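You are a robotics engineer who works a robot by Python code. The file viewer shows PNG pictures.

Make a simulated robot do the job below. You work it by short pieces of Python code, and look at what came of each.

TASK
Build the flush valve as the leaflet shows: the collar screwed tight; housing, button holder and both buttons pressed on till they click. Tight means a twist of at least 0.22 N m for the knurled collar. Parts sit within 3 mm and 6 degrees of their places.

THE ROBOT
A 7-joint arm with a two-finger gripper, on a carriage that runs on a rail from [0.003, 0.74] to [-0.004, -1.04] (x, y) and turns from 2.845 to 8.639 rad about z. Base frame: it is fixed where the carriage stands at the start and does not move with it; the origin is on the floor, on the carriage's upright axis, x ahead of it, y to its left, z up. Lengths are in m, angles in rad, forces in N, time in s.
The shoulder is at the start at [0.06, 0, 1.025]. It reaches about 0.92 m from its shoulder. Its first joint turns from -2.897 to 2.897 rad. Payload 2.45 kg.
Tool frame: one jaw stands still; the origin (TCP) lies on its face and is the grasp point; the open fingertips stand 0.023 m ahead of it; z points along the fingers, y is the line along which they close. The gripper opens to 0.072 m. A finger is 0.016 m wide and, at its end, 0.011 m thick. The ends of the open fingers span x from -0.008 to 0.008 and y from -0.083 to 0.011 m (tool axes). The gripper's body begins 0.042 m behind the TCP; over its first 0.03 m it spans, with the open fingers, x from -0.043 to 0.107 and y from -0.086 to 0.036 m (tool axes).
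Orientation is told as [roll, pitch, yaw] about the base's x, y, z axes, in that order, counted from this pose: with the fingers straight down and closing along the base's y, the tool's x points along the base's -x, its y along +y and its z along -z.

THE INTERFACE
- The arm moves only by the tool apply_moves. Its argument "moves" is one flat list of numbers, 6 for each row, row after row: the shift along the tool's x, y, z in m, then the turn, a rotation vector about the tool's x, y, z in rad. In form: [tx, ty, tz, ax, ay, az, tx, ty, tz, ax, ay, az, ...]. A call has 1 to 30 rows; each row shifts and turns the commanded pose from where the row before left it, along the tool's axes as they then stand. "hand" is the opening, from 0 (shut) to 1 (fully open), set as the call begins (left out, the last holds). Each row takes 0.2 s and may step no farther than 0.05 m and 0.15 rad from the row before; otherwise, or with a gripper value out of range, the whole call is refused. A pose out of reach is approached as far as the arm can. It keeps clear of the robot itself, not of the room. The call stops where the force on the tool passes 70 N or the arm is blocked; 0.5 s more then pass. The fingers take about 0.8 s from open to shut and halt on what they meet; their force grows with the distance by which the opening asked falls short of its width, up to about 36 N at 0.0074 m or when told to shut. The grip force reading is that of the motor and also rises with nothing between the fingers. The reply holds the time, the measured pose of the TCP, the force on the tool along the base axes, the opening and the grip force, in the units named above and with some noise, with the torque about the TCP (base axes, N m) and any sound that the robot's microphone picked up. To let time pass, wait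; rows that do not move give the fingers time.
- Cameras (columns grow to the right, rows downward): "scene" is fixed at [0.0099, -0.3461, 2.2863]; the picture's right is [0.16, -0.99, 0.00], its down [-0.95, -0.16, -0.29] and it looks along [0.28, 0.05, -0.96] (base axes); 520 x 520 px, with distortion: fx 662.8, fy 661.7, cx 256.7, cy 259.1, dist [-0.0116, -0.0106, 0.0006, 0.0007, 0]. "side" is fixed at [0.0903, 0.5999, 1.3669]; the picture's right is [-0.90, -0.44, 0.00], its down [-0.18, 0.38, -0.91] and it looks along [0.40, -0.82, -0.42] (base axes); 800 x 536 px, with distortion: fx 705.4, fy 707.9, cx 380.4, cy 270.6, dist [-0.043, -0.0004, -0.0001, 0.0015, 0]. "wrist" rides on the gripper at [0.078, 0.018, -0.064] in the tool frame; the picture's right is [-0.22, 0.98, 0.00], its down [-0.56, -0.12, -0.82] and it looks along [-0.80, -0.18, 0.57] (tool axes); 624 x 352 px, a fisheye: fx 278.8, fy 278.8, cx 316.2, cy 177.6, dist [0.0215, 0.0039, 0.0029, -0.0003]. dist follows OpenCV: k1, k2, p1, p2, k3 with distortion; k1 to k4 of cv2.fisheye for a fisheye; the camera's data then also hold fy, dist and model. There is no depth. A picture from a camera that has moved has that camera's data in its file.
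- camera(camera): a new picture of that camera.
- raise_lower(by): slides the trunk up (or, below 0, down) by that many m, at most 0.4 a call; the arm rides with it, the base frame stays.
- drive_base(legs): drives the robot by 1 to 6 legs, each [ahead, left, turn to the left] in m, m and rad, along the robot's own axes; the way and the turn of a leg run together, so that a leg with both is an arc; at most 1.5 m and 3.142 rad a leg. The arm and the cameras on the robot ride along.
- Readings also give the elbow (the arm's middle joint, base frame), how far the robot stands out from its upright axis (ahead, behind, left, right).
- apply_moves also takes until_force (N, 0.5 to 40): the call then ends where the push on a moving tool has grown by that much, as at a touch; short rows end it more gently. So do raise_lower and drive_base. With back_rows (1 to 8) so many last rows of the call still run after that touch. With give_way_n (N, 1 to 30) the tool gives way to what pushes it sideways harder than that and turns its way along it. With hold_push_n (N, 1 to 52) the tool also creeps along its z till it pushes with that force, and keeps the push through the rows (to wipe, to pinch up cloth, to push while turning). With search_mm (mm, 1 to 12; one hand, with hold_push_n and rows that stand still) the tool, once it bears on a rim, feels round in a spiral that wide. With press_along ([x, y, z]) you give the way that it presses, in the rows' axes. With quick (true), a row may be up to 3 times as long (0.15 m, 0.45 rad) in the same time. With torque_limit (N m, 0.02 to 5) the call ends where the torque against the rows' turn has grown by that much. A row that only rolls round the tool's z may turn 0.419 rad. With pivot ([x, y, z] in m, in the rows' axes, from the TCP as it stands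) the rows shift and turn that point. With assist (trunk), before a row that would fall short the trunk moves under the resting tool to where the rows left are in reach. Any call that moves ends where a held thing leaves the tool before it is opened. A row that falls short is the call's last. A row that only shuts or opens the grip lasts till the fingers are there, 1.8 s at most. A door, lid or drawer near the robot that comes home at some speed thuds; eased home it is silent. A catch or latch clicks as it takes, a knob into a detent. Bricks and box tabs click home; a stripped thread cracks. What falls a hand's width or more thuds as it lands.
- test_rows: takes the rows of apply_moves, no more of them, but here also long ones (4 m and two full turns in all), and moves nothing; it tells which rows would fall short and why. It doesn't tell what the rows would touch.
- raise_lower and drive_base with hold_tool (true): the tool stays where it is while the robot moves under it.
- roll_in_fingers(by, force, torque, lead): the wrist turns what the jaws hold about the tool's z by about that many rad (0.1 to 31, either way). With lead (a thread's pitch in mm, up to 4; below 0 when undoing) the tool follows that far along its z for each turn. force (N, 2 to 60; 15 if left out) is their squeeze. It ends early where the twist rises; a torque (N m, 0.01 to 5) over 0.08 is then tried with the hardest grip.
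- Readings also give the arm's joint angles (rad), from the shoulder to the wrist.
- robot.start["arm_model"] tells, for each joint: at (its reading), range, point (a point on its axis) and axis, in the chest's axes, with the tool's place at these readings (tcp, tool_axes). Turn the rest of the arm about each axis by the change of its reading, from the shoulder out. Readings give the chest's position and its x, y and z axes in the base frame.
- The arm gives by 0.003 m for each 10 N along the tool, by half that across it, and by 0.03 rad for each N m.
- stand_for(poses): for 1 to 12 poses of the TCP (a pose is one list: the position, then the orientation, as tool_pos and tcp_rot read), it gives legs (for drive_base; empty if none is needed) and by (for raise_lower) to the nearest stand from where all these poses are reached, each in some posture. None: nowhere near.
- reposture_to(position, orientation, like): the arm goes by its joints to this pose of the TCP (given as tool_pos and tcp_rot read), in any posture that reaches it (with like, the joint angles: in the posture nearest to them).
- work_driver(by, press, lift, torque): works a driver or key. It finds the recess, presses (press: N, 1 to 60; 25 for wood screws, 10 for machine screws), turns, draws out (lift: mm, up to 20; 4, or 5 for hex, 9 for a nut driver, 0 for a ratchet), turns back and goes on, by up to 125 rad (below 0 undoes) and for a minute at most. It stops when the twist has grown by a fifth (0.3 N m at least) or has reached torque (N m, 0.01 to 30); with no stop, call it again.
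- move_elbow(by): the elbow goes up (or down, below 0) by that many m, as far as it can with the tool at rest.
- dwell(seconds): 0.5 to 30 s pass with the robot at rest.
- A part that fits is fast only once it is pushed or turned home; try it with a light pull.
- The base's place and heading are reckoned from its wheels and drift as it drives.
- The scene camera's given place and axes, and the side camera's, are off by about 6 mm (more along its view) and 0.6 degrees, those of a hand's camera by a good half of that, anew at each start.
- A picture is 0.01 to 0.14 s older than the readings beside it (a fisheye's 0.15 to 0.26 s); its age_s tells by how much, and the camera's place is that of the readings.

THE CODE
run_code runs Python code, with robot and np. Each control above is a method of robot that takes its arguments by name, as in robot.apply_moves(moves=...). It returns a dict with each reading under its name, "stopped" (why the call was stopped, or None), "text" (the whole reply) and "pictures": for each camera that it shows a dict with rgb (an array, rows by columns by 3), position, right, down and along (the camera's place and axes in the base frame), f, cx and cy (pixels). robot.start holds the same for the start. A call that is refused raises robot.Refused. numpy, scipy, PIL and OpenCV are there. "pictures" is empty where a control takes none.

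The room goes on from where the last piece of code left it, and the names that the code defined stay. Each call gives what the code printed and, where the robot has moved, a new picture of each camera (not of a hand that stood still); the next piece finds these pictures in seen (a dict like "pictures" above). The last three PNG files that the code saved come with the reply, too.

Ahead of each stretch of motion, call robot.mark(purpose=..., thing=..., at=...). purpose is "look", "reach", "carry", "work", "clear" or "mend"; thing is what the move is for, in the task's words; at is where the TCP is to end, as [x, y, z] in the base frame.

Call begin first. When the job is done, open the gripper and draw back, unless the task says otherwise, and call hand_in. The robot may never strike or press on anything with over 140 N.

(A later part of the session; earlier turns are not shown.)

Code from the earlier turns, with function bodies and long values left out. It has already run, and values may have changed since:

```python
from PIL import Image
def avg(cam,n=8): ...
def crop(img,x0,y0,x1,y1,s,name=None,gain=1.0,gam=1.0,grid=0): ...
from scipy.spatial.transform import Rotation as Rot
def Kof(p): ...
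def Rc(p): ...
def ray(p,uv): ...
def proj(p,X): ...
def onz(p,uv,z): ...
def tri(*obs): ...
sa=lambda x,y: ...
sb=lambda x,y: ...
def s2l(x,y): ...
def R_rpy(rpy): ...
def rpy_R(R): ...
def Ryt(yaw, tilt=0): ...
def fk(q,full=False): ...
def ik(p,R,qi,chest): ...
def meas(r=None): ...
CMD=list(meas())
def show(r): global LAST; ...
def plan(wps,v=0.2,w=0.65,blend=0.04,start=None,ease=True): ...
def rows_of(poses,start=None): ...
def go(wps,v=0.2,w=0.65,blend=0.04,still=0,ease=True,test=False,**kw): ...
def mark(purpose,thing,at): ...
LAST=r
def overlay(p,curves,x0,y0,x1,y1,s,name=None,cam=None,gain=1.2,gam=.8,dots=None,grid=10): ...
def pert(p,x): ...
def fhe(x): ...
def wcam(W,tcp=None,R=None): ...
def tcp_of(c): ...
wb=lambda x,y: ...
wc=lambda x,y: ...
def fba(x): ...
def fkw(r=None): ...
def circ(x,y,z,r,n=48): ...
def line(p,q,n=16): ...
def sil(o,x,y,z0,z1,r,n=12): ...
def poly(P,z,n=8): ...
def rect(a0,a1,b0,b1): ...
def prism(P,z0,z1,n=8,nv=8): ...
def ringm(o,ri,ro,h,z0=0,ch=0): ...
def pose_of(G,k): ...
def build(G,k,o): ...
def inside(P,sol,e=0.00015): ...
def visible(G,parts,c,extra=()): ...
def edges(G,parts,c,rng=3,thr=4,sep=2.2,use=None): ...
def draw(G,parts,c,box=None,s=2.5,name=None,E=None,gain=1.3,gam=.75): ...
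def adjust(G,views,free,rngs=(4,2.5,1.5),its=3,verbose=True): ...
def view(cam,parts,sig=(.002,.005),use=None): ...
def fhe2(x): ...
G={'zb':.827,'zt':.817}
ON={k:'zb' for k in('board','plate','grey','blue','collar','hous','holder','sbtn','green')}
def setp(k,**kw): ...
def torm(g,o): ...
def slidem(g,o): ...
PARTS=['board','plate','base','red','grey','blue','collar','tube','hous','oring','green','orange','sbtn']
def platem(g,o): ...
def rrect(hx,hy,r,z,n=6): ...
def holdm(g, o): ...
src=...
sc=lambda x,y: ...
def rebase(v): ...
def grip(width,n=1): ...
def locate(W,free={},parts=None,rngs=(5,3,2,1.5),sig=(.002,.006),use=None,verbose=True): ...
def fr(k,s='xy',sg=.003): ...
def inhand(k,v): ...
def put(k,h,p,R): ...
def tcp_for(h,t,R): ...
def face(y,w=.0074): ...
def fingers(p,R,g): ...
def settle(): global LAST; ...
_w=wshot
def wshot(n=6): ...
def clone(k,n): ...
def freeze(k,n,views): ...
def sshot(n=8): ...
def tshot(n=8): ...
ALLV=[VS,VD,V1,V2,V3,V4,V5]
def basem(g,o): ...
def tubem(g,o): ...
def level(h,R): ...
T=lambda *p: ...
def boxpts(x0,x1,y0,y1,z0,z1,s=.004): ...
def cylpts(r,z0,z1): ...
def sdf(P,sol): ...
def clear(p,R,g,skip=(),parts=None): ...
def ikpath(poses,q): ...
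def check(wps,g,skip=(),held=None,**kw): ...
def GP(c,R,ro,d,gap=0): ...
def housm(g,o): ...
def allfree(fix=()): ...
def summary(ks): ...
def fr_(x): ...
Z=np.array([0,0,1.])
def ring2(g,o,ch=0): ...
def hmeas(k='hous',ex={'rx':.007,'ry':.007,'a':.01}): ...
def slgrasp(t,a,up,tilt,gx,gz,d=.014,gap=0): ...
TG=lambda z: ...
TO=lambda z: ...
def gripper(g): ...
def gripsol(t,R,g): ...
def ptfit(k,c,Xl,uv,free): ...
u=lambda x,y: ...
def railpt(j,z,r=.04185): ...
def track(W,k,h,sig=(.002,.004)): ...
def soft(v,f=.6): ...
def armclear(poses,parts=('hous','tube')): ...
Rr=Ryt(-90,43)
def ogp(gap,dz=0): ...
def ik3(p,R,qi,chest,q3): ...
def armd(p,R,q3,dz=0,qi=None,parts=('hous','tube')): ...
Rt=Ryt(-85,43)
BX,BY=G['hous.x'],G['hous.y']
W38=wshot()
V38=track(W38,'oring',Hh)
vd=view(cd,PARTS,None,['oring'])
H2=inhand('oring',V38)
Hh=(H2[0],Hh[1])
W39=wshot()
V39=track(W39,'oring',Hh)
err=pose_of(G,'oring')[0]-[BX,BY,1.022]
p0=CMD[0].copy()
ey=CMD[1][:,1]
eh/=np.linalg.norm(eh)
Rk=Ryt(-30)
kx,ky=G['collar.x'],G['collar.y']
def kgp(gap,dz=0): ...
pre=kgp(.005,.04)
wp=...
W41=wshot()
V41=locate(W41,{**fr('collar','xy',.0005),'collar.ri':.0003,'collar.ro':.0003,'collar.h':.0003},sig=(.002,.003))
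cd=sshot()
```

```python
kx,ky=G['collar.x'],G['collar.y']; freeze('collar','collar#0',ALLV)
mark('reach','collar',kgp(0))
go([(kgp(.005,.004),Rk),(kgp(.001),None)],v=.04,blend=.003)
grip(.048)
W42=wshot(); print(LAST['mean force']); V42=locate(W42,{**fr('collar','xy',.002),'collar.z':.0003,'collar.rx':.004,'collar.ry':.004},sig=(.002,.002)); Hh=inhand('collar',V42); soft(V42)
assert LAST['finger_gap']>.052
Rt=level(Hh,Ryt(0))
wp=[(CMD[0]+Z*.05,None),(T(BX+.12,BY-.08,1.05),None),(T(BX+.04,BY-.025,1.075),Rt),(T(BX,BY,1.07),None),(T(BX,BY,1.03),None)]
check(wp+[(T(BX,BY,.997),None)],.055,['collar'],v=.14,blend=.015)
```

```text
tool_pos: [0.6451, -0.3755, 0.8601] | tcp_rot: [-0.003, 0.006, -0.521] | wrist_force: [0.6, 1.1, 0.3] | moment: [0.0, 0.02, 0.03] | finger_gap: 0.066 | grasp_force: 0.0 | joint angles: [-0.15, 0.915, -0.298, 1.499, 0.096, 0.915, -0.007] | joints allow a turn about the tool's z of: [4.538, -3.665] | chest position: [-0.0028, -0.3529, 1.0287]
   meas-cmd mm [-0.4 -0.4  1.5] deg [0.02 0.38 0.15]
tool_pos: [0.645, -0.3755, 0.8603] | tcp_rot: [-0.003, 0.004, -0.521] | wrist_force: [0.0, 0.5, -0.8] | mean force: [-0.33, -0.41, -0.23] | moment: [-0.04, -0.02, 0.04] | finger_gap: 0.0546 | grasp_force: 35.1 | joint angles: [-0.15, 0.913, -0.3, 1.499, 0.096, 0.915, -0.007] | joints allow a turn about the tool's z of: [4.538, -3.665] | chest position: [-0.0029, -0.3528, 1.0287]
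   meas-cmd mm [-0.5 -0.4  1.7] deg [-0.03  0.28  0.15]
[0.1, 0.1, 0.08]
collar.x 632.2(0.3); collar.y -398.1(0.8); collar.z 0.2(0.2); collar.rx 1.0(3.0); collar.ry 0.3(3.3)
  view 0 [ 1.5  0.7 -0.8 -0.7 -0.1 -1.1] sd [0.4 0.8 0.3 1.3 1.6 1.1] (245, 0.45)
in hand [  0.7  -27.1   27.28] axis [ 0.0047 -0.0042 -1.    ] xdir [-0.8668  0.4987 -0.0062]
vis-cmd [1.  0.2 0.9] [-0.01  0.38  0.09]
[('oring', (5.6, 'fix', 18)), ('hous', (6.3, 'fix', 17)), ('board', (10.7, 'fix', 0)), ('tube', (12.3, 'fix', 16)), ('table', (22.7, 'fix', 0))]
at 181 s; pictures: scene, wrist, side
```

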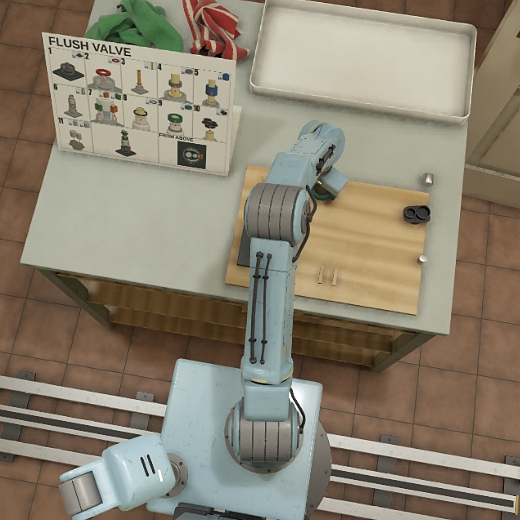

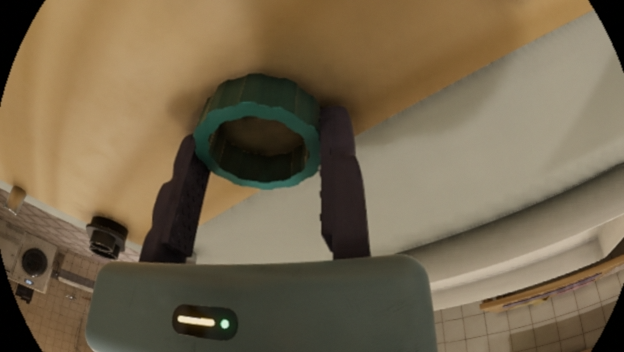

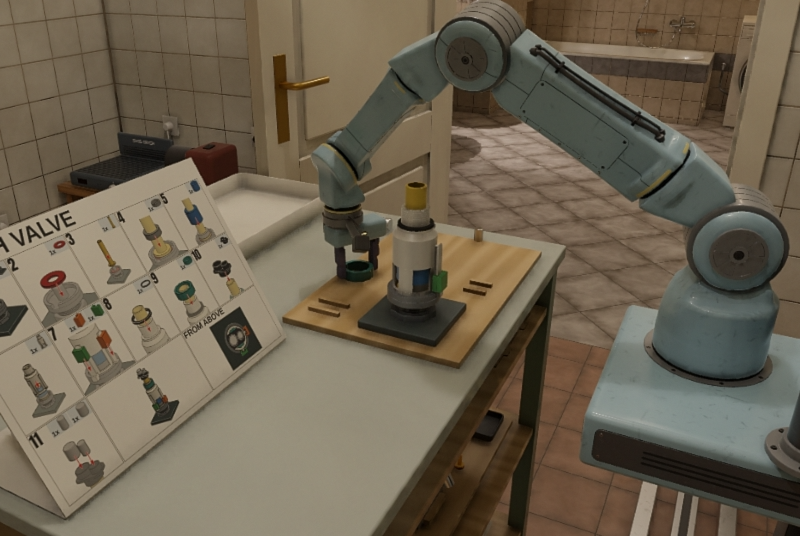

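```python
mark('carry','collar',T(BX,BY,1.02)); go(wp,v=.14,blend=.015)
W43=wshot(); V43=track(W43,'collar',Hh); cd=sshot(); vd=view(cd,PARTS,None,['collar']); V43['use']=None
adjust(G,[V43,vd],{**fr('collar','xyz',.001),'collar.rx':.005,'collar.ry':.005},rngs=(4,3,2.5)); H2=inhand('collar',V43); print(BX,BY,tcp_of(V43['c'])[0]-CMD[0])
draw(G,PARTS,V43['c'],(160,10,380,220),5,'a.png',V43['E']); draw(G,PARTS,cd,(380,160,460,240),9,'b.png',vd['E']);pass
```

```text
tool_pos: [0.4783, -0.2701, 1.0569] | tcp_rot: [-0.004, 0.001, 0.003] | wrist_force: [-0.4, 0.4, 0.0] | moment: [0.01, -0.03, -0.04] | finger_gap: 0.0546 | grasp_force: 35.1 | joint angles: [-0.421, 0.286, -0.262, 1.951, -0.204, 1.075, -0.183] | joints allow a turn about the tool's z of: [5.236, -3.491] | chest position: [-0.003, -0.3528, 1.0289]
   meas-cmd mm [-1.  -1.2 -0.3] deg [ 0.01 -0.21  0.17]

  view 0 [-1.   0.2  1.9 -0.2  1.3  1.2] sd [0.1 0.1 0.1 0.5 0.9 1. ] (302, 0.2)
collar [ 477.08 -297.13 1031.4 ] a,rx,ry [526.3   0.1  -2.5]
collar.x 477.5(0.2); collar.y -297.2(0.1); collar.z 1031.0(0.2); collar.rx -1.6(3.2); collar.ry 0.4(3.1)
  view 0 [-0.9  0.2  1.7 -0.4  1.6  1.4] sd [0.1 0.1 0.1 0.4 0.9 0.9] (427, 0.35)
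in hand [  0.31 -27.19  27.51] axis [ 0.0022 -0.0028 -1.    ] xdir [-0.8669  0.4985 -0.0033]
0.4785168130332465 -0.2960944880464705 [-0.0016 -0.0011  0.0012]
at 185 s; pictures: scene, wrist, side, a.png, b.png
```

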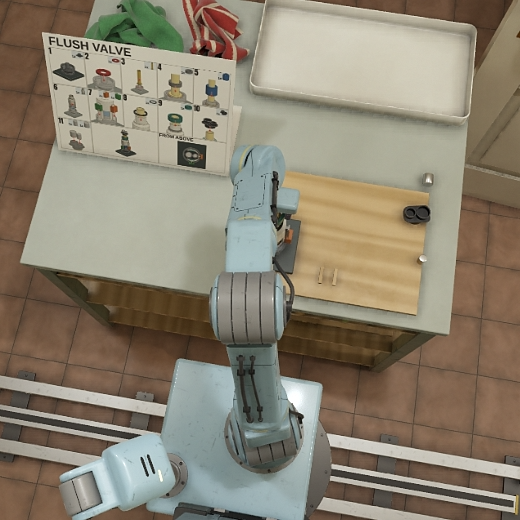

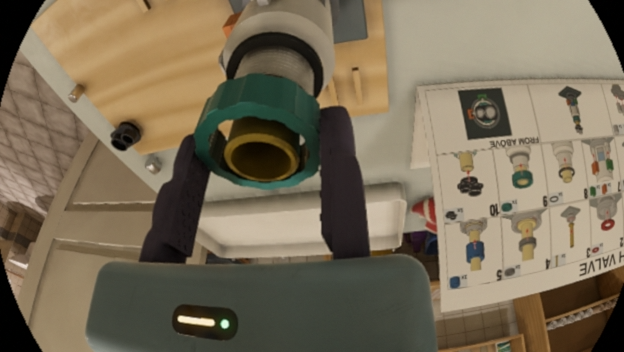

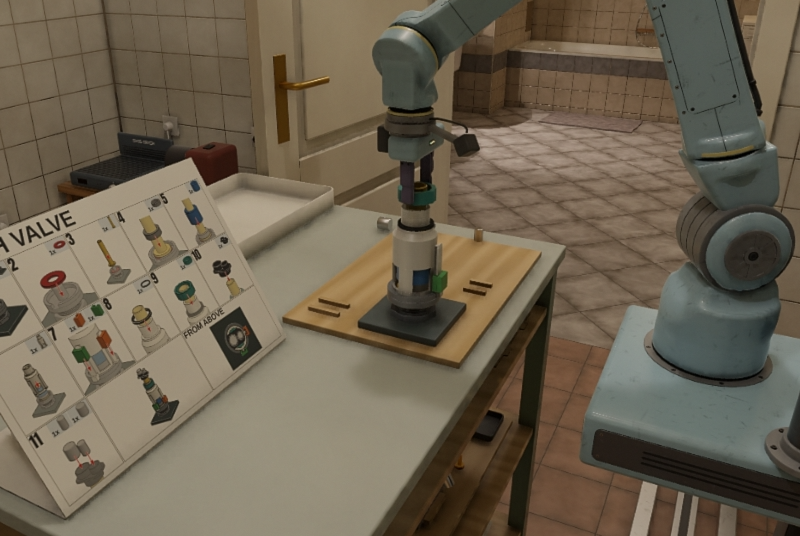

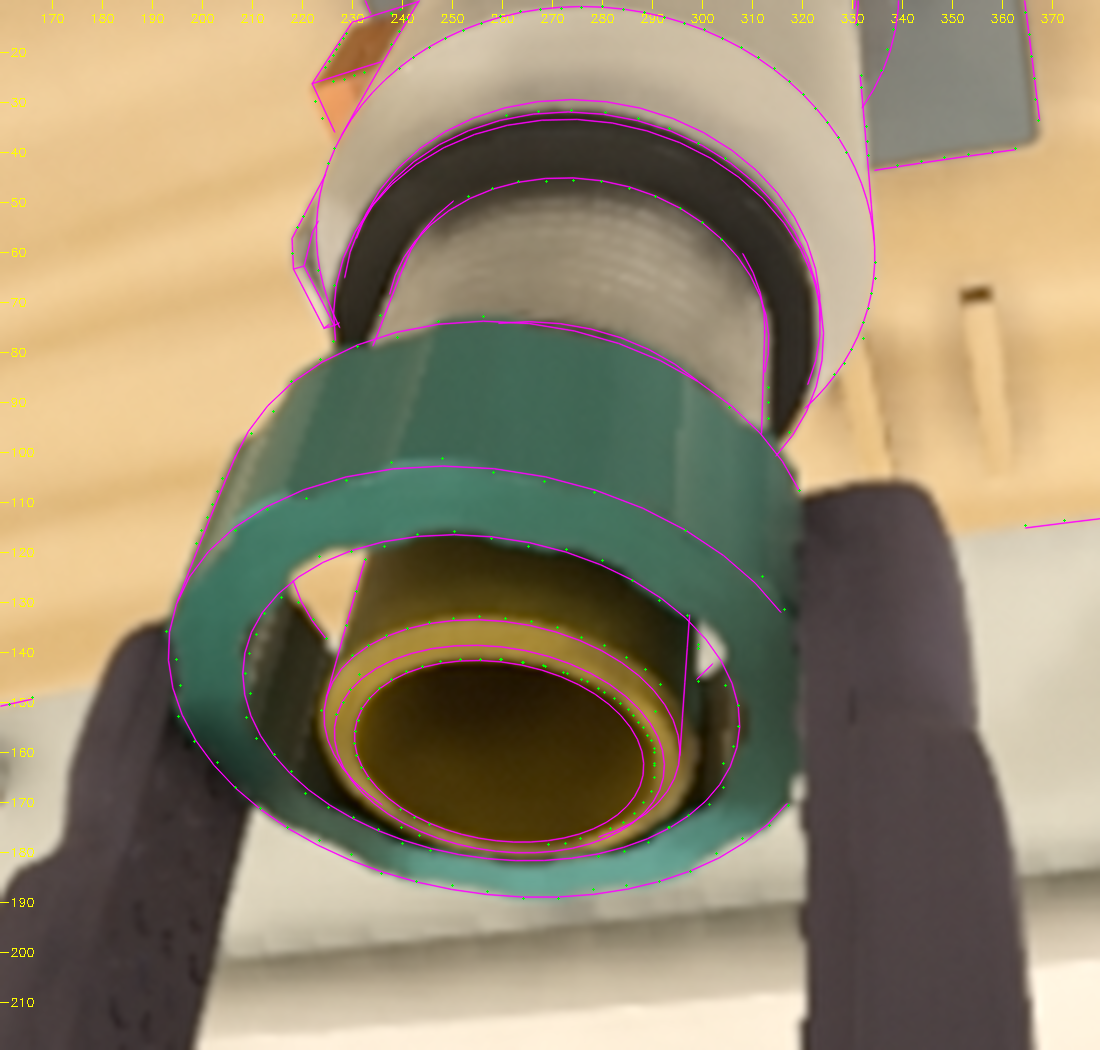

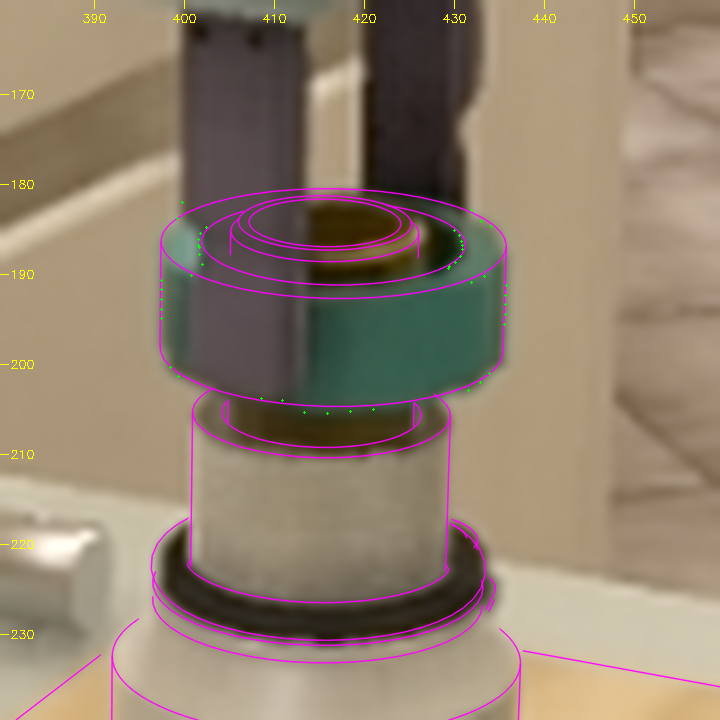

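```python
Hh=(H2[0],Hh[1]); soft(V43,.7); Rt=CMD[1].copy()
go([(T(BX,BY,1.0225),Rt)],v=.008)
W44=wshot(); V44=track(W44,'collar',Hh); err=pose_of(G,'collar')[0]-[BX,BY,1.0225]; print('err',err*1e3)
if np.hypot(*err[:2])<.0012:
    rebase(V44); dxy=np.r_[-.75*err[:2],0]; z0=G['collar.z']; p0=CMD[0].copy()
    r=go([(p0+dxy-Z*.001,None),(p0+dxy+Z*(.998-z0),None)],v=.008,blend=.0005,until_force=4)
    W45=wshot(); print(LAST['mean force'],LAST['moment']); V45=track(W45,'collar',Hh); draw(G,PARTS,V45['c'],(160,10,380,240),4,'a.png',V45['E']); draw(G,PARTS,sshot(),(380,170,460,250),9,'b.png')
```

```text
vis-cmd [-1.6 -1.1  1.2] [-0.01 -0.12  0.25]
tool_pos: [0.4786, -0.2692, 1.05] | tcp_rot: [-0.004, 0.002, 0.003] | wrist_force: [-0.5, -0.1, -0.3] | moment: [-0.03, 0.0, -0.03] | finger_gap: 0.0546 | grasp_force: 34.7 | joint angles: [-0.419, 0.3, -0.26, 1.958, -0.192, 1.052, -0.178] | joints allow a turn about the tool's z of: [5.236, -3.491] | chest position: [-0.0029, -0.3528, 1.0289]
   meas-cmd mm [-0.2 -0.4  0.1] deg [ 0.02 -0.07 -0.01]

  view 0 [ 0.3  0.6 -0.1 -2.  -0.5  0. ] sd [0.1 0.1 0.1 0.5 0.9 0.9] (297, 0.26)
collar [ 478.71 -296.03 1022.65] a,rx,ry [525.2  -1.8  -4.3]
err [0.1951 0.0644 0.1514]
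vision tcp [ 0.479  -0.2687  1.05  ] vis-cmd mm [0.1 0.1 0.1] deg [-0.1  -0.16 -0.  ] vis-meas [ 0.4  0.5 -0. ] [-0.12 -0.03  0.  ]
STOPPED stopped in row 16: the force on the tool changed by as much as was asked; the commanded pose now lies on the row's line, as far along as the tool got
tool_pos: [0.4777, -0.269, 1.0317] | tcp_rot: [-0.004, 0.001, 0.003] | wrist_force: [0.5, -0.2, 0.2] | moment: [0.03, 0.02, -0.02] | finger_gap: 0.0546 | grasp_force: 35.1 | joint angles: [-0.412, 0.323, -0.253, 1.988, -0.162, 0.988, -0.168] | joints allow a turn about the tool's z of: [5.236, -3.665] | chest position: [-0.0029, -0.3528, 1.0288] | heard: pop | stopped in row 16: the force on the tool changed by as much as was asked; the commanded pose now lies on the row's line, as far along as the tool got
   meas-cmd mm [0. 0. 0.] deg [ 0.12  0.03 -0.  ]
[0.46, -0.43, 0.24] [0.02, 0.01, 0.04]

  view 0 [ 1.2 -0.1  0.6  1.   0.5  0.2] sd [0.1 0.1 0.1 0.5 0.9 1. ] (342, 0.27)
collar [ 478.59 -296.34 1004.84] a,rx,ry [525.3   1.2  -3.3]
at 191 s; pictures: scene, wrist, side, a.png, b.png
```

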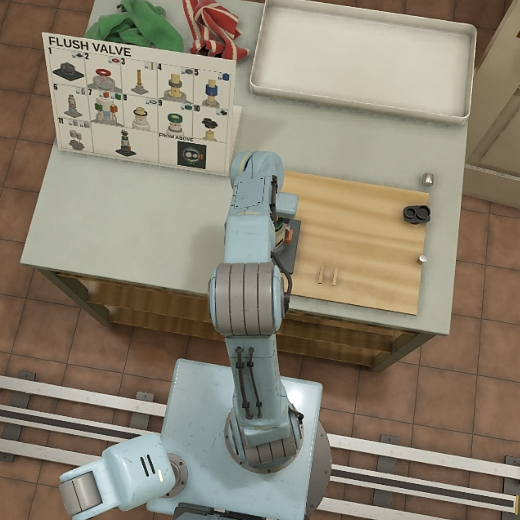

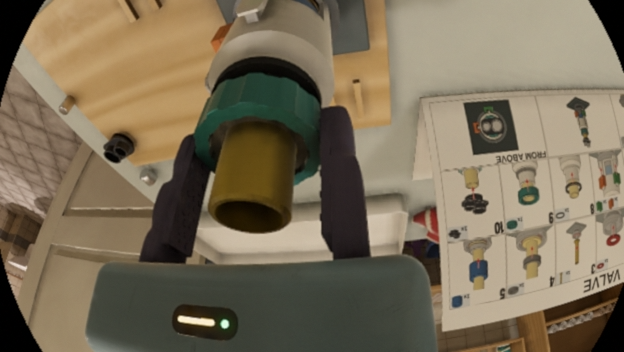

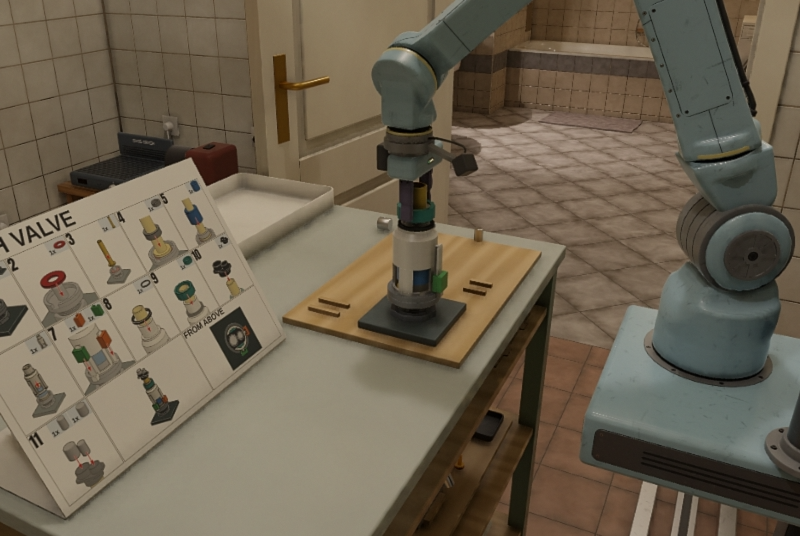

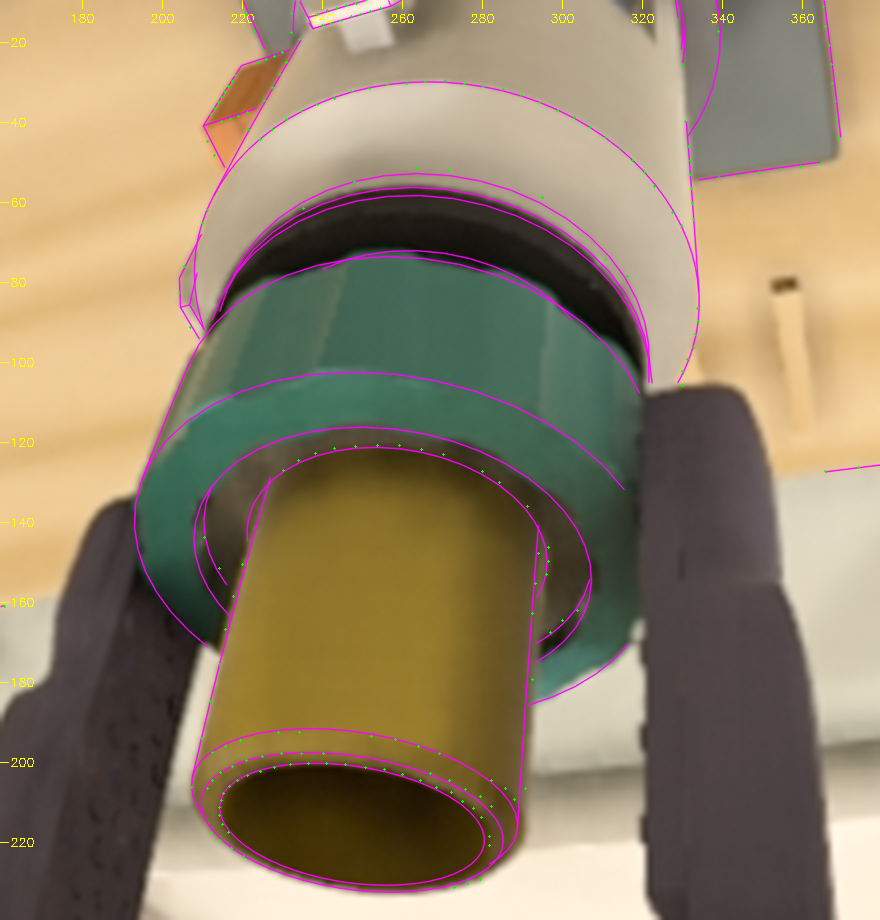

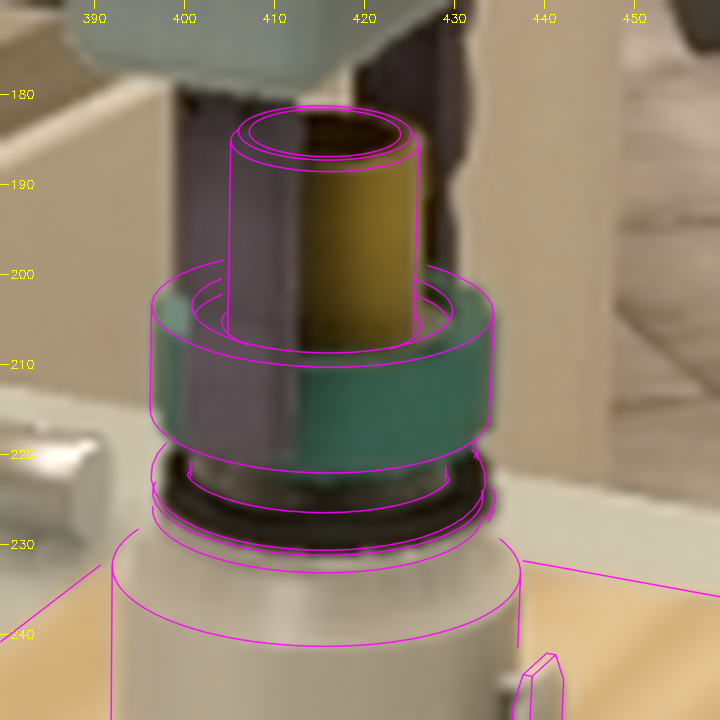

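```python
mark('work','collar',meas()[0]-Z*.008)
r=robot.roll_in_fingers(by=6.3,force=20,torque=0.3,lead=3); print(r['text']); LAST=r; CMD[:]=meas()
def colmeas():
    W=wshot(); cd=sshot(); V=locate(W,use=[k for k in PARTS if k!='collar'],sig=(.002,.004),verbose=False); V['use']=None; vd=view(cd,PARTS,None,['collar'])
    adjust(G,[V,vd],{**fr('collar','xy',.0005),'collar.z':.004,'collar.rx':.01,'collar.ry':.01},rngs=(6,4,3,2.5)); inhand('collar',V)
    draw(G,PARTS,V['c'],(160,10,380,260),4,'a.png',V['E']); draw(G,PARTS,cd,(380,170,460,250),9,'b.png'); return V
setp('collar',z=1.0018,rx=0,ry=0); V46=colmeas()
```

```text
time_s: 210.1
tool_pos: [0.4414, -0.2858, 1.0484]
tcp_rot: [-0.004, -0.01, -1.741]
wrist_force: [-0.1, 0.1, 2.6]
moment: [0.01, -0.01, 0.01]
finger_gap: 0.072
grasp_force: 0.0
joint angles: [-1.187, 0.51, -1.319, 2.084, 0.257, 1.187, 0.974]
elbow: [0.171, -0.1778, 1.3779]
trunk travel left (down, up): [-0.511, 0.079]
robot x, y, heading: [0.0003, -0.3564, -0.01]
stands out: [0.508, 0.228, 1.304, 0.897]
chest position: [-0.0029, -0.3528, 1.0287]
chest axes: [[1.0, -0.0061, 0.0], [0.0061, 1.0, 0.0], [0.0, 0.0, 1.0]]
stopped: the force on the tool changed by as much as was asked; the commanded pose is now the measured one
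fingers rolled: 4.887
strokes: 2
collar.x 478.5(0.3); collar.y -297.1(0.3); collar.z 1002.2(0.4); collar.rx 8.5(8.1); collar.ry -7.0(8.4)
  view 0 [-0.6  0.8  0.7 -4.5 -1.4 -1. ] sd [0.2 0.2 0.3 0.9 1.2 1.5] (181, 0.42)
in hand [-4.74 39.58 47.12] axis [-0.0228 -0.0113 -0.9997] xdir [ 0.6413  0.7669 -0.0233]
at 211 s; pictures: scene, wrist, side, a.png, b.png
```

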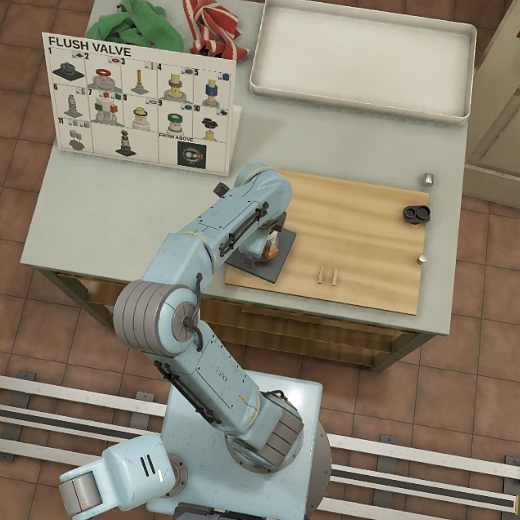

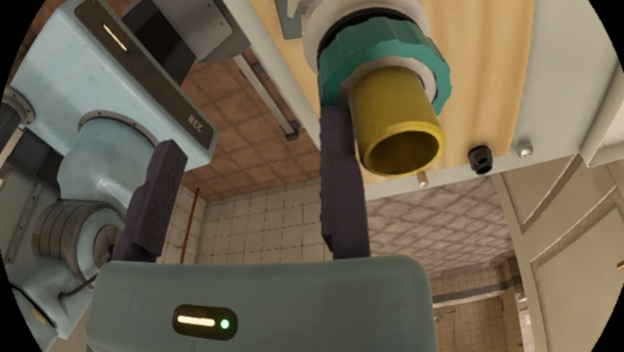

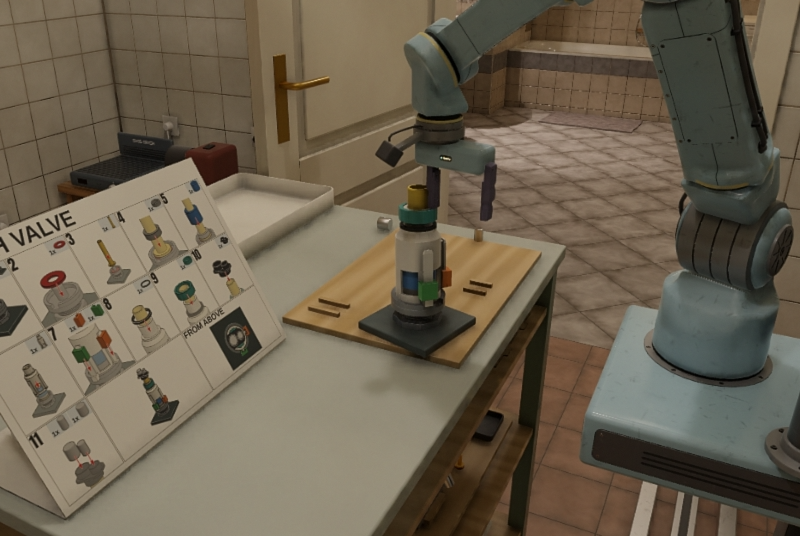

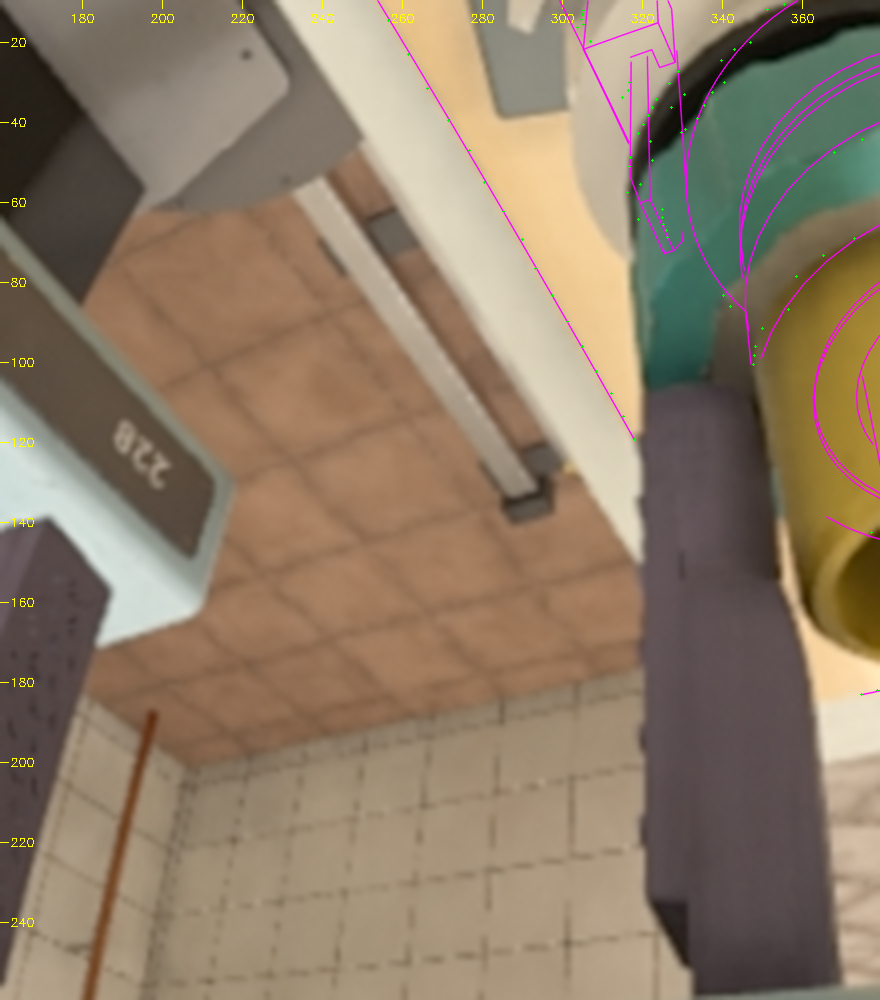

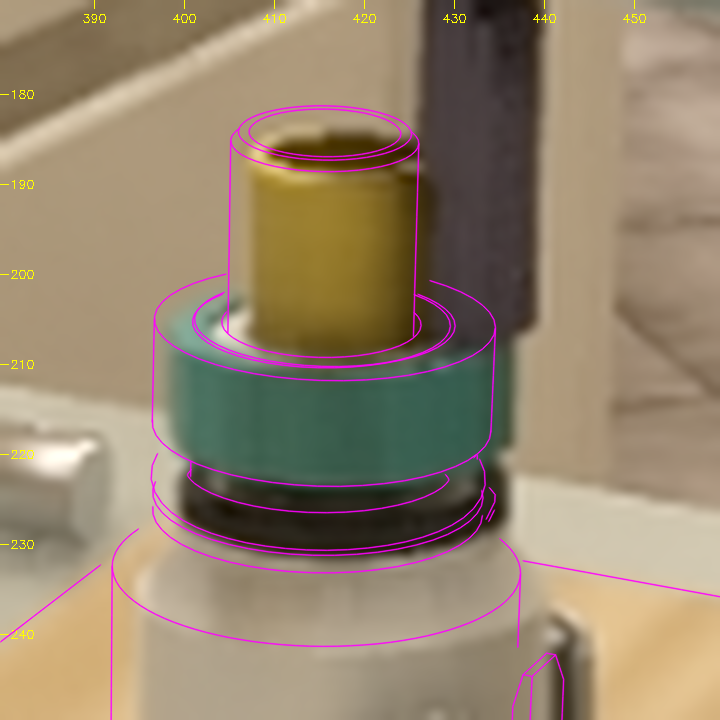

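```python
cd=sshot(); ct=tshot(); W46=_w(6)
crop(cd['rgbf'],345,170,495,370,6,'a.png',gain=1.5,gam=.8,grid=10); crop(ct['rgbf'],215,190,325,300,9,'b.png',grid=10); crop(W46['rgbf'],260,0,480,200,5,'c.png',gain=1.2,gam=.8,grid=20); print(LAST['text'])
```

```text
time_s: 210.6
tool_pos: [0.4413, -0.2856, 1.0485]
tcp_rot: [-0.008, -0.009, -1.741]
wrist_force: [-0.2, -0.5, 1.5]
mean force: [-0.25, -0.39, 1.87]
moment: [-0.01, -0.02, -0.01]
finger_gap: 0.072
grasp_force: 0.1
joint angles: [-1.187, 0.51, -1.319, 2.084, 0.257, 1.187, 0.972]
elbow: [0.171, -0.1778, 1.3779]
trunk travel left (down, up): [-0.511, 0.079]
robot x, y, heading: [0.0003, -0.3564, -0.01]
stands out: [0.508, 0.228, 1.304, 0.897]
chest position: [-0.0029, -0.3529, 1.0289]
chest axes: [[1.0, -0.0062, 0.0001], [0.0062, 1.0, 0.0], [-0.0001, 0.0, 1.0]]
at 211 s; pictures: a.png, b.png, c.png
```

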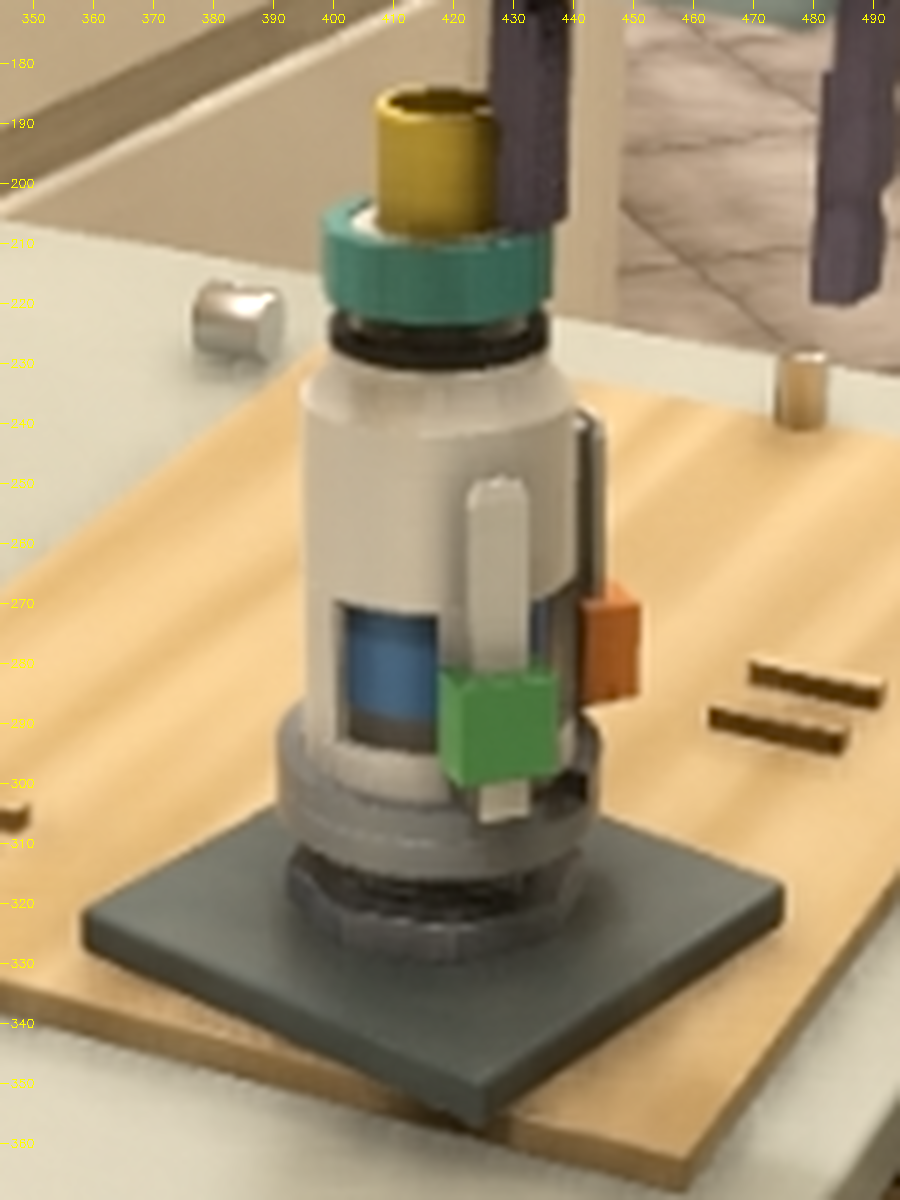

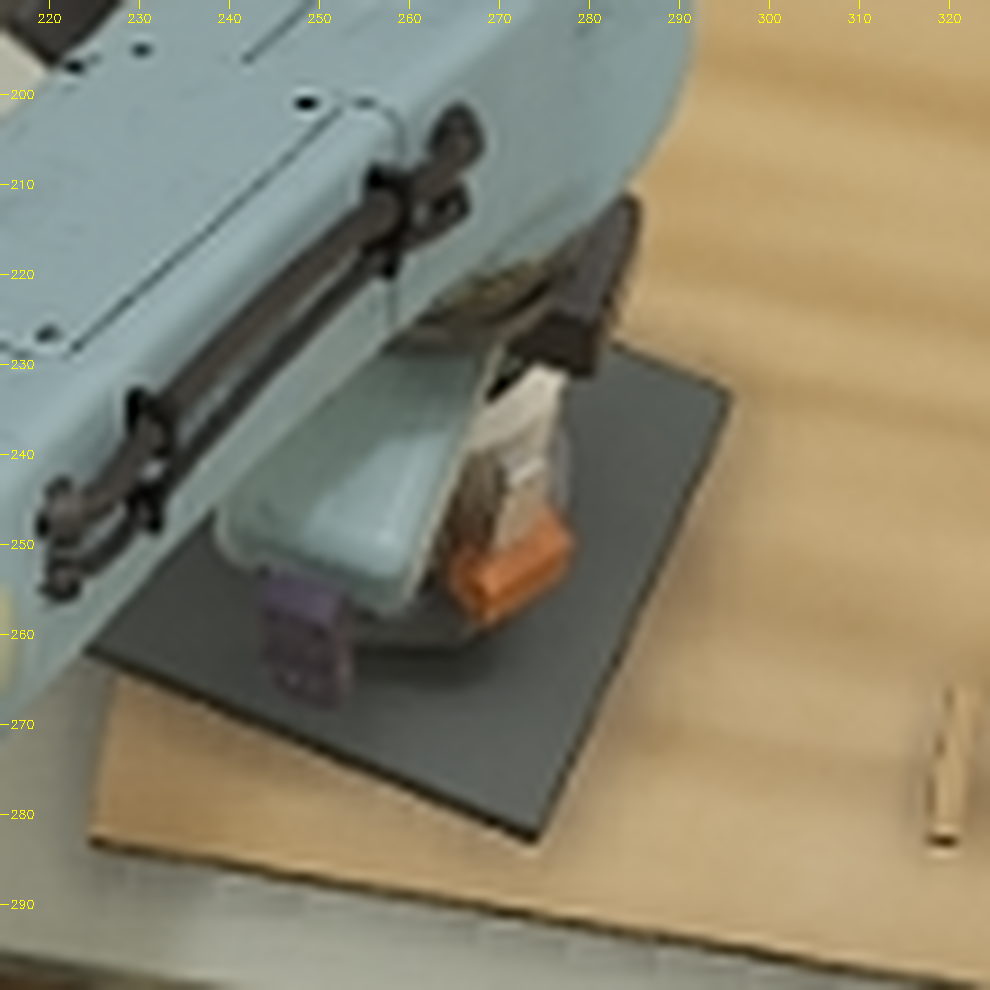

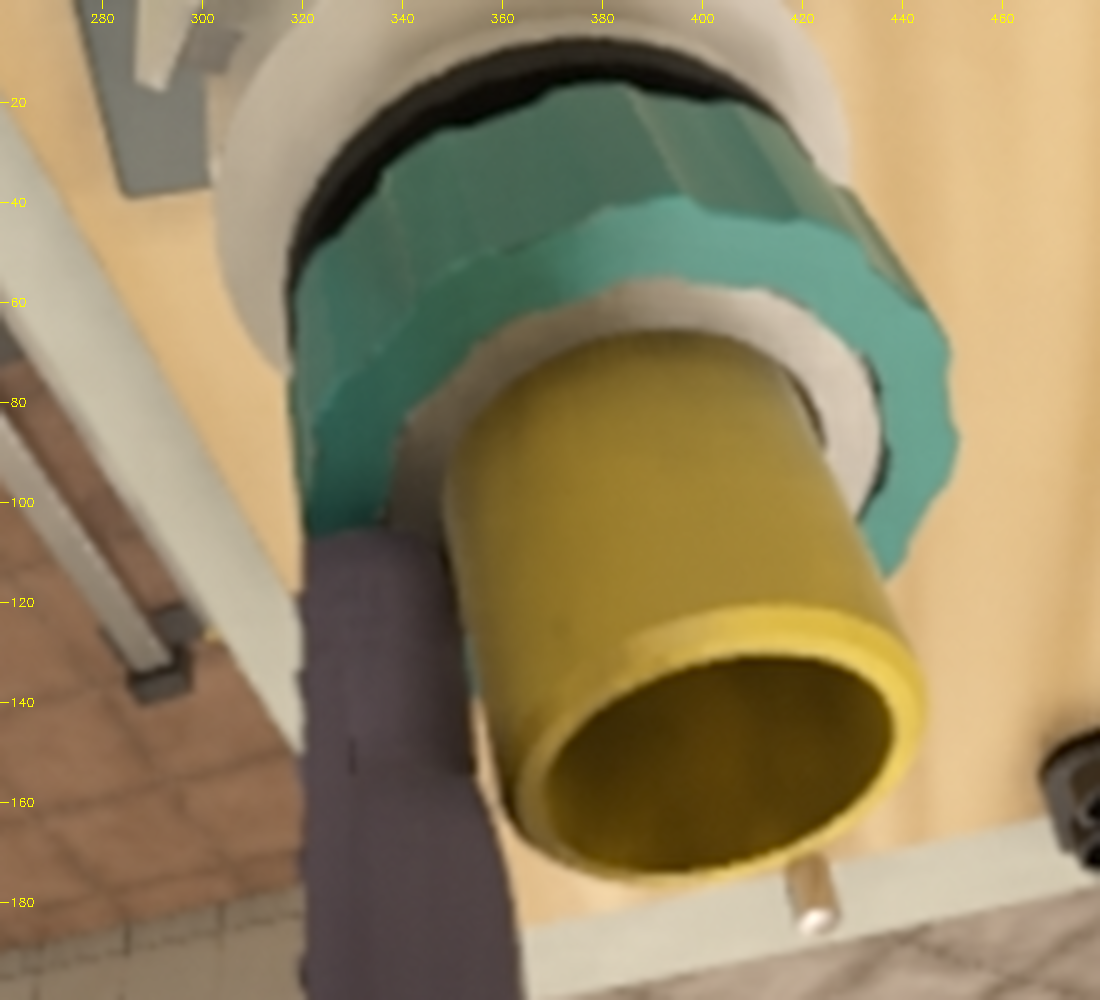

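```python
ua=lambda x,y:(345+x/6-.5,170+y/6-.5); ub=lambda x,y:(215+x/9-.5,190+y/9-.5); uc=lambda x,y:(260+x/5-.5,y/5-.5)
P3=onz(ct,[ub(83,648),ub(536,838),ub(735,392)],.846); print(P3); ctr=(P3[0]+P3[2])/2; d=P3[2]-P3[1]; ang=np.arctan2(d[1],d[0]); print(ctr,np.degrees(ang))
cw=wcam(W46)
print('tube top',tri((cd,ua(440,103)),(cw,uc(720,762))),'orange top',tri((cd,ua(612,595)),(ct,ub(510,557))))
ASM=['plate','base','red','tube','grey','blue','hous','green','orange','oring','collar']
for k in ASM: freeze(k,k+'#pre',ALLV)
G_pre=dict(G)
def moveparts(ks,t0,Ra,t1,Rb):
    for k in ks:
        t,R=pose_of(G,k); on=ON.get(k); put(k,(Ra.T@(t-t0),Ra.T@R),np.array(t1),Rb)
        if on: ON[k]=on; G[k+'.z']-=G[on]
Rz=lambda a:Rot.from_euler('z',a).as_matrix()
moveparts(ASM,*pose_of(G,'base'),[ctr[0],ctr[1],G['base.z']],Rz(ang))
HS=['hous','green','orange','oring','collar']
setp('collar',x=G['hous.x'],y=G['hous.y'],z=1.003,rx=0,ry=0)
moveparts(HS,*pose_of(G,'hous'),[ctr[0],ctr[1],.889],Rz(np.radians(-50)))
Image.fromarray(draw(G,PARTS,cd,(345,170,495,370),6)).save('a.png'); draw(G,PARTS,cw,(260,0,480,200),5,'c.png');pass
```

```text
[[ 0.4141 -0.2022  0.846 ]
 [ 0.384  -0.3234  0.846 ]
 [ 0.5094 -0.3551  0.846 ]]
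[ 0.4618 -0.2787  0.846 ] -14.20183449314708
tube top (array([ 0.4713, -0.2859,  1.0521]), [array([-0.4,  0.4]), array([-0.9,  2. ])]) orange top (array([ 0.4311, -0.3074,  0.9244]), [array([-0.6, -0.2]), array([0. , 0.4])])
at 211 s; pictures: a.png, c.png
```

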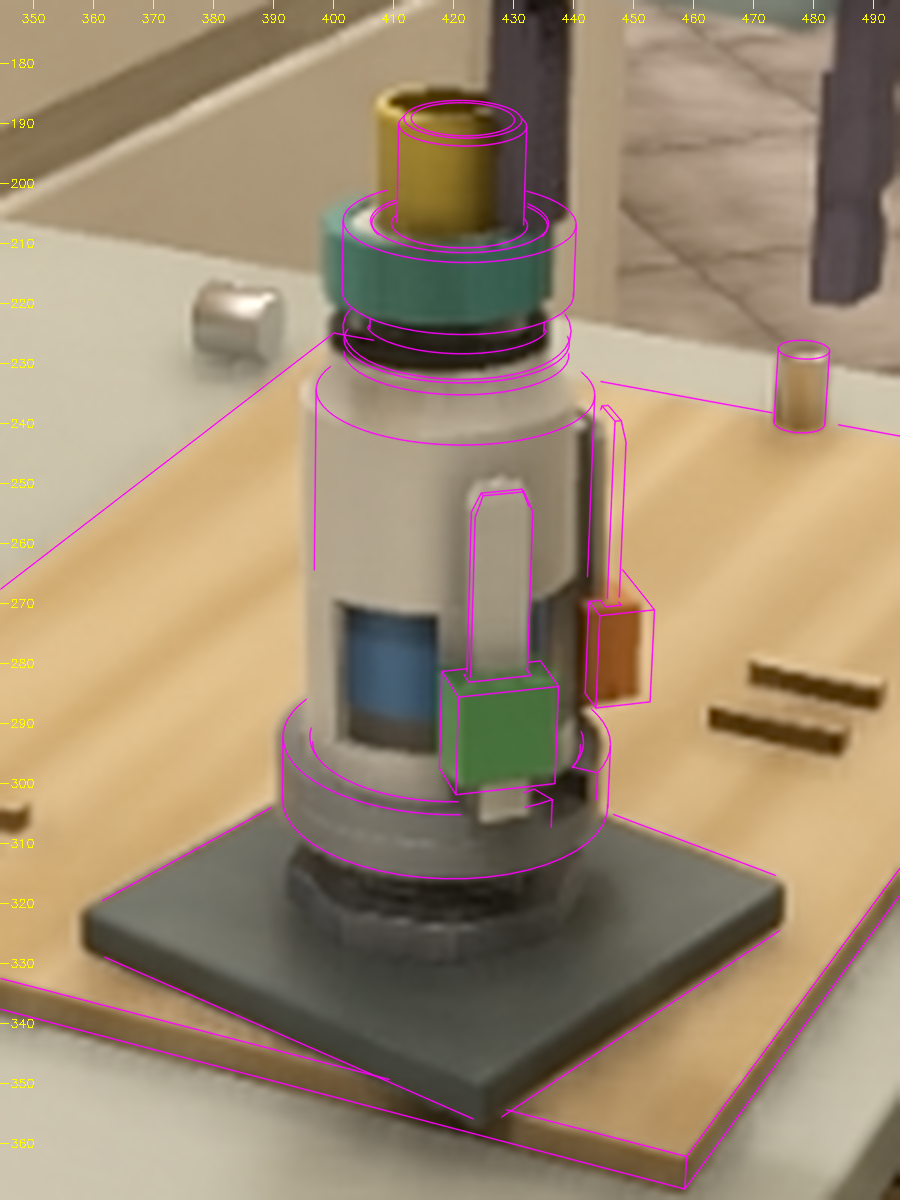

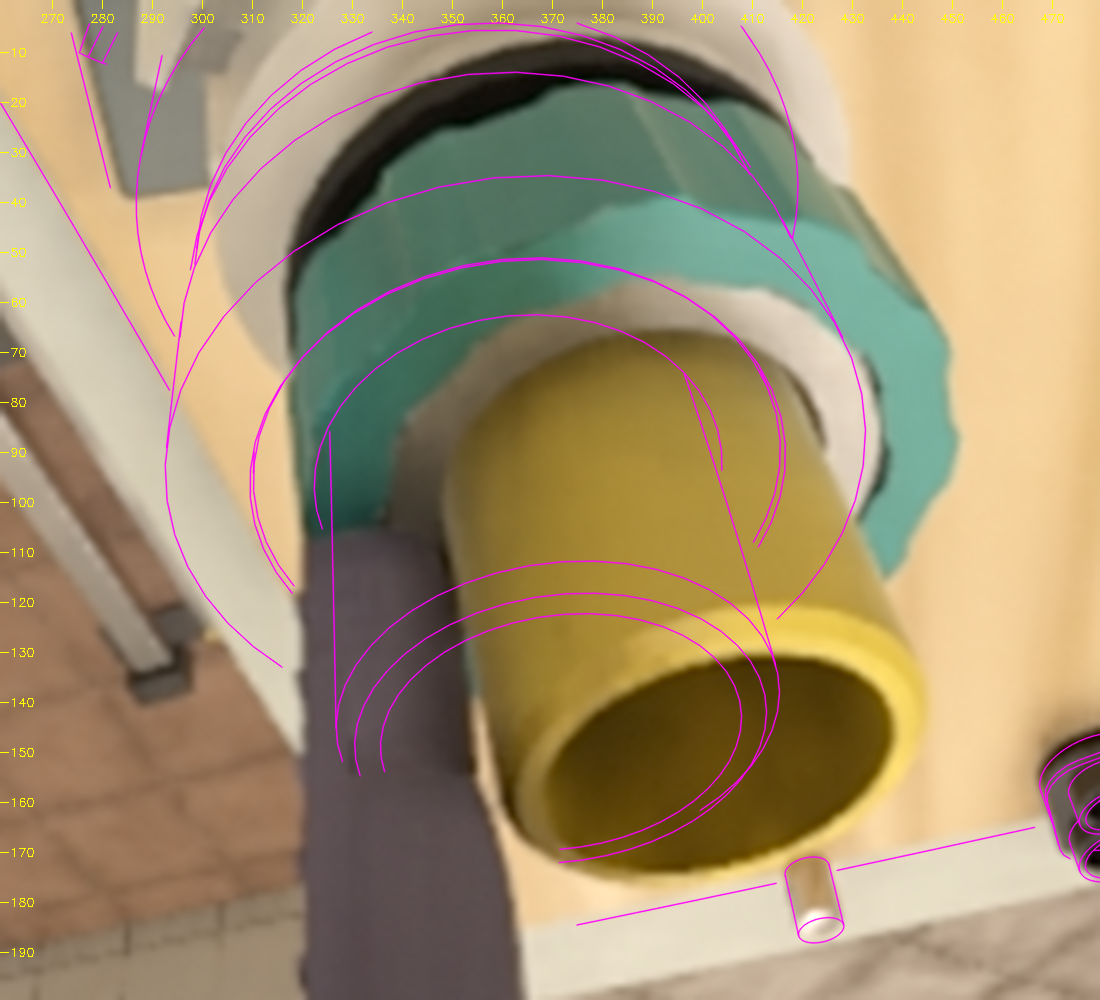

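```python
PAR={}
def pose_of(G,k):
    g=lambda s:G.get(k+'.'+s,0.)
    t=np.array([g('x'),g('y'),g('z')+(G[ON[k]] if k in ON else 0)]); R=Rot.from_euler('zyx',[g('a'),g('ry'),g('rx')]).as_matrix()
    if k in PAR:
        tp,Rp=pose_of(G,PAR[k]); return tp+Rp@t,Rp@R
    return t,R
import re
a_src=src[src.index('def adjust'):src.index('def view(')].replace("in(k,k.split('#')[0])","in(k,k.split('#')[0],PAR.get(k))"); exec(a_src)
def attach(k,par,**kw):
    if not kw:
        t,R=pose_of(G,k); tp,Rp=pose_of(G,par); put(k,(Rp.T@(t-tp),Rp.T@R),np.zeros(3),np.eye(3))
    else: setp(k,**{**dict(x=0,y=0,z=0,a=0,rx=0,ry=0),**kw})
    ON.pop(k,None); PAR[k]=par
_put=put
def put(k,h,p,R): PAR.pop(k,None); _put(k,h,p,R)
attach('plate','base',z=G['zb']-G_pre['base.z']); attach('red','base',z=-.0076)
attach('grey','tube',z=.0045); attach('blue','tube',z=.0184)
attach('green','hous',x=-.04185,z=.0116); attach('orange','hous',y=-.04185,z=.0116,a=np.pi/2); attach('oring','hous',z=.1078); attach('collar','hous',z=.1195)
setp('base',x=.4622,y=-.2785); setp('tube',x=.4625,y=-.279,z=.8885,rx=.04,ry=.052); setp('hous',x=.4625,y=-.279,z=.8855,rx=.04,ry=.052,a=np.radians(-49))
V46=view(wcam(W46),PARTS,(.002,.004)); vd=view(cd,PARTS,None,ASM); vt=view(ct,PARTS,None,['orange','plate'])
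def asmfree(s=1): return {**fr('base','xya',.003*s),**fr('hous','xyzauv',.003*s),**fr('tube','xyzuv',.002*s),'collar.z':.002}
adjust(G,[V46,vd,vt],asmfree(),rngs=(6,4,3,2,2))
draw(G,PARTS,cd,(345,170,495,370),6,'a.png',vd['E']); draw(G,PARTS,V46['c'],(260,0,480,200),5,'c.png',V46['E']);pass
```

```text
base.x 463.2(0.2); base.y -277.5(0.2); base.a -245.2(4.4); hous.x 463.0(0.3); hous.y -277.6(0.5); hous.z 886.9(0.3); hous.a -809.8(6.7); hous.rx 51.0(3.8); hous.ry 46.9(2.5); tube.x 462.6(0.5); tube.y -275.7(0.9); tube.z 890.4(0.3); tube.rx 47.5(4.3); tube.ry 46.9(3.4); collar.z 120.1(0.3)
  view 0 [-1.6  0.1 -0.1 -5.  -3.1  1.3] sd [0.4 0.5 0.3 0.9 1.4 1.2] (317, 0.24)
at 211 s; pictures: a.png, c.png
```

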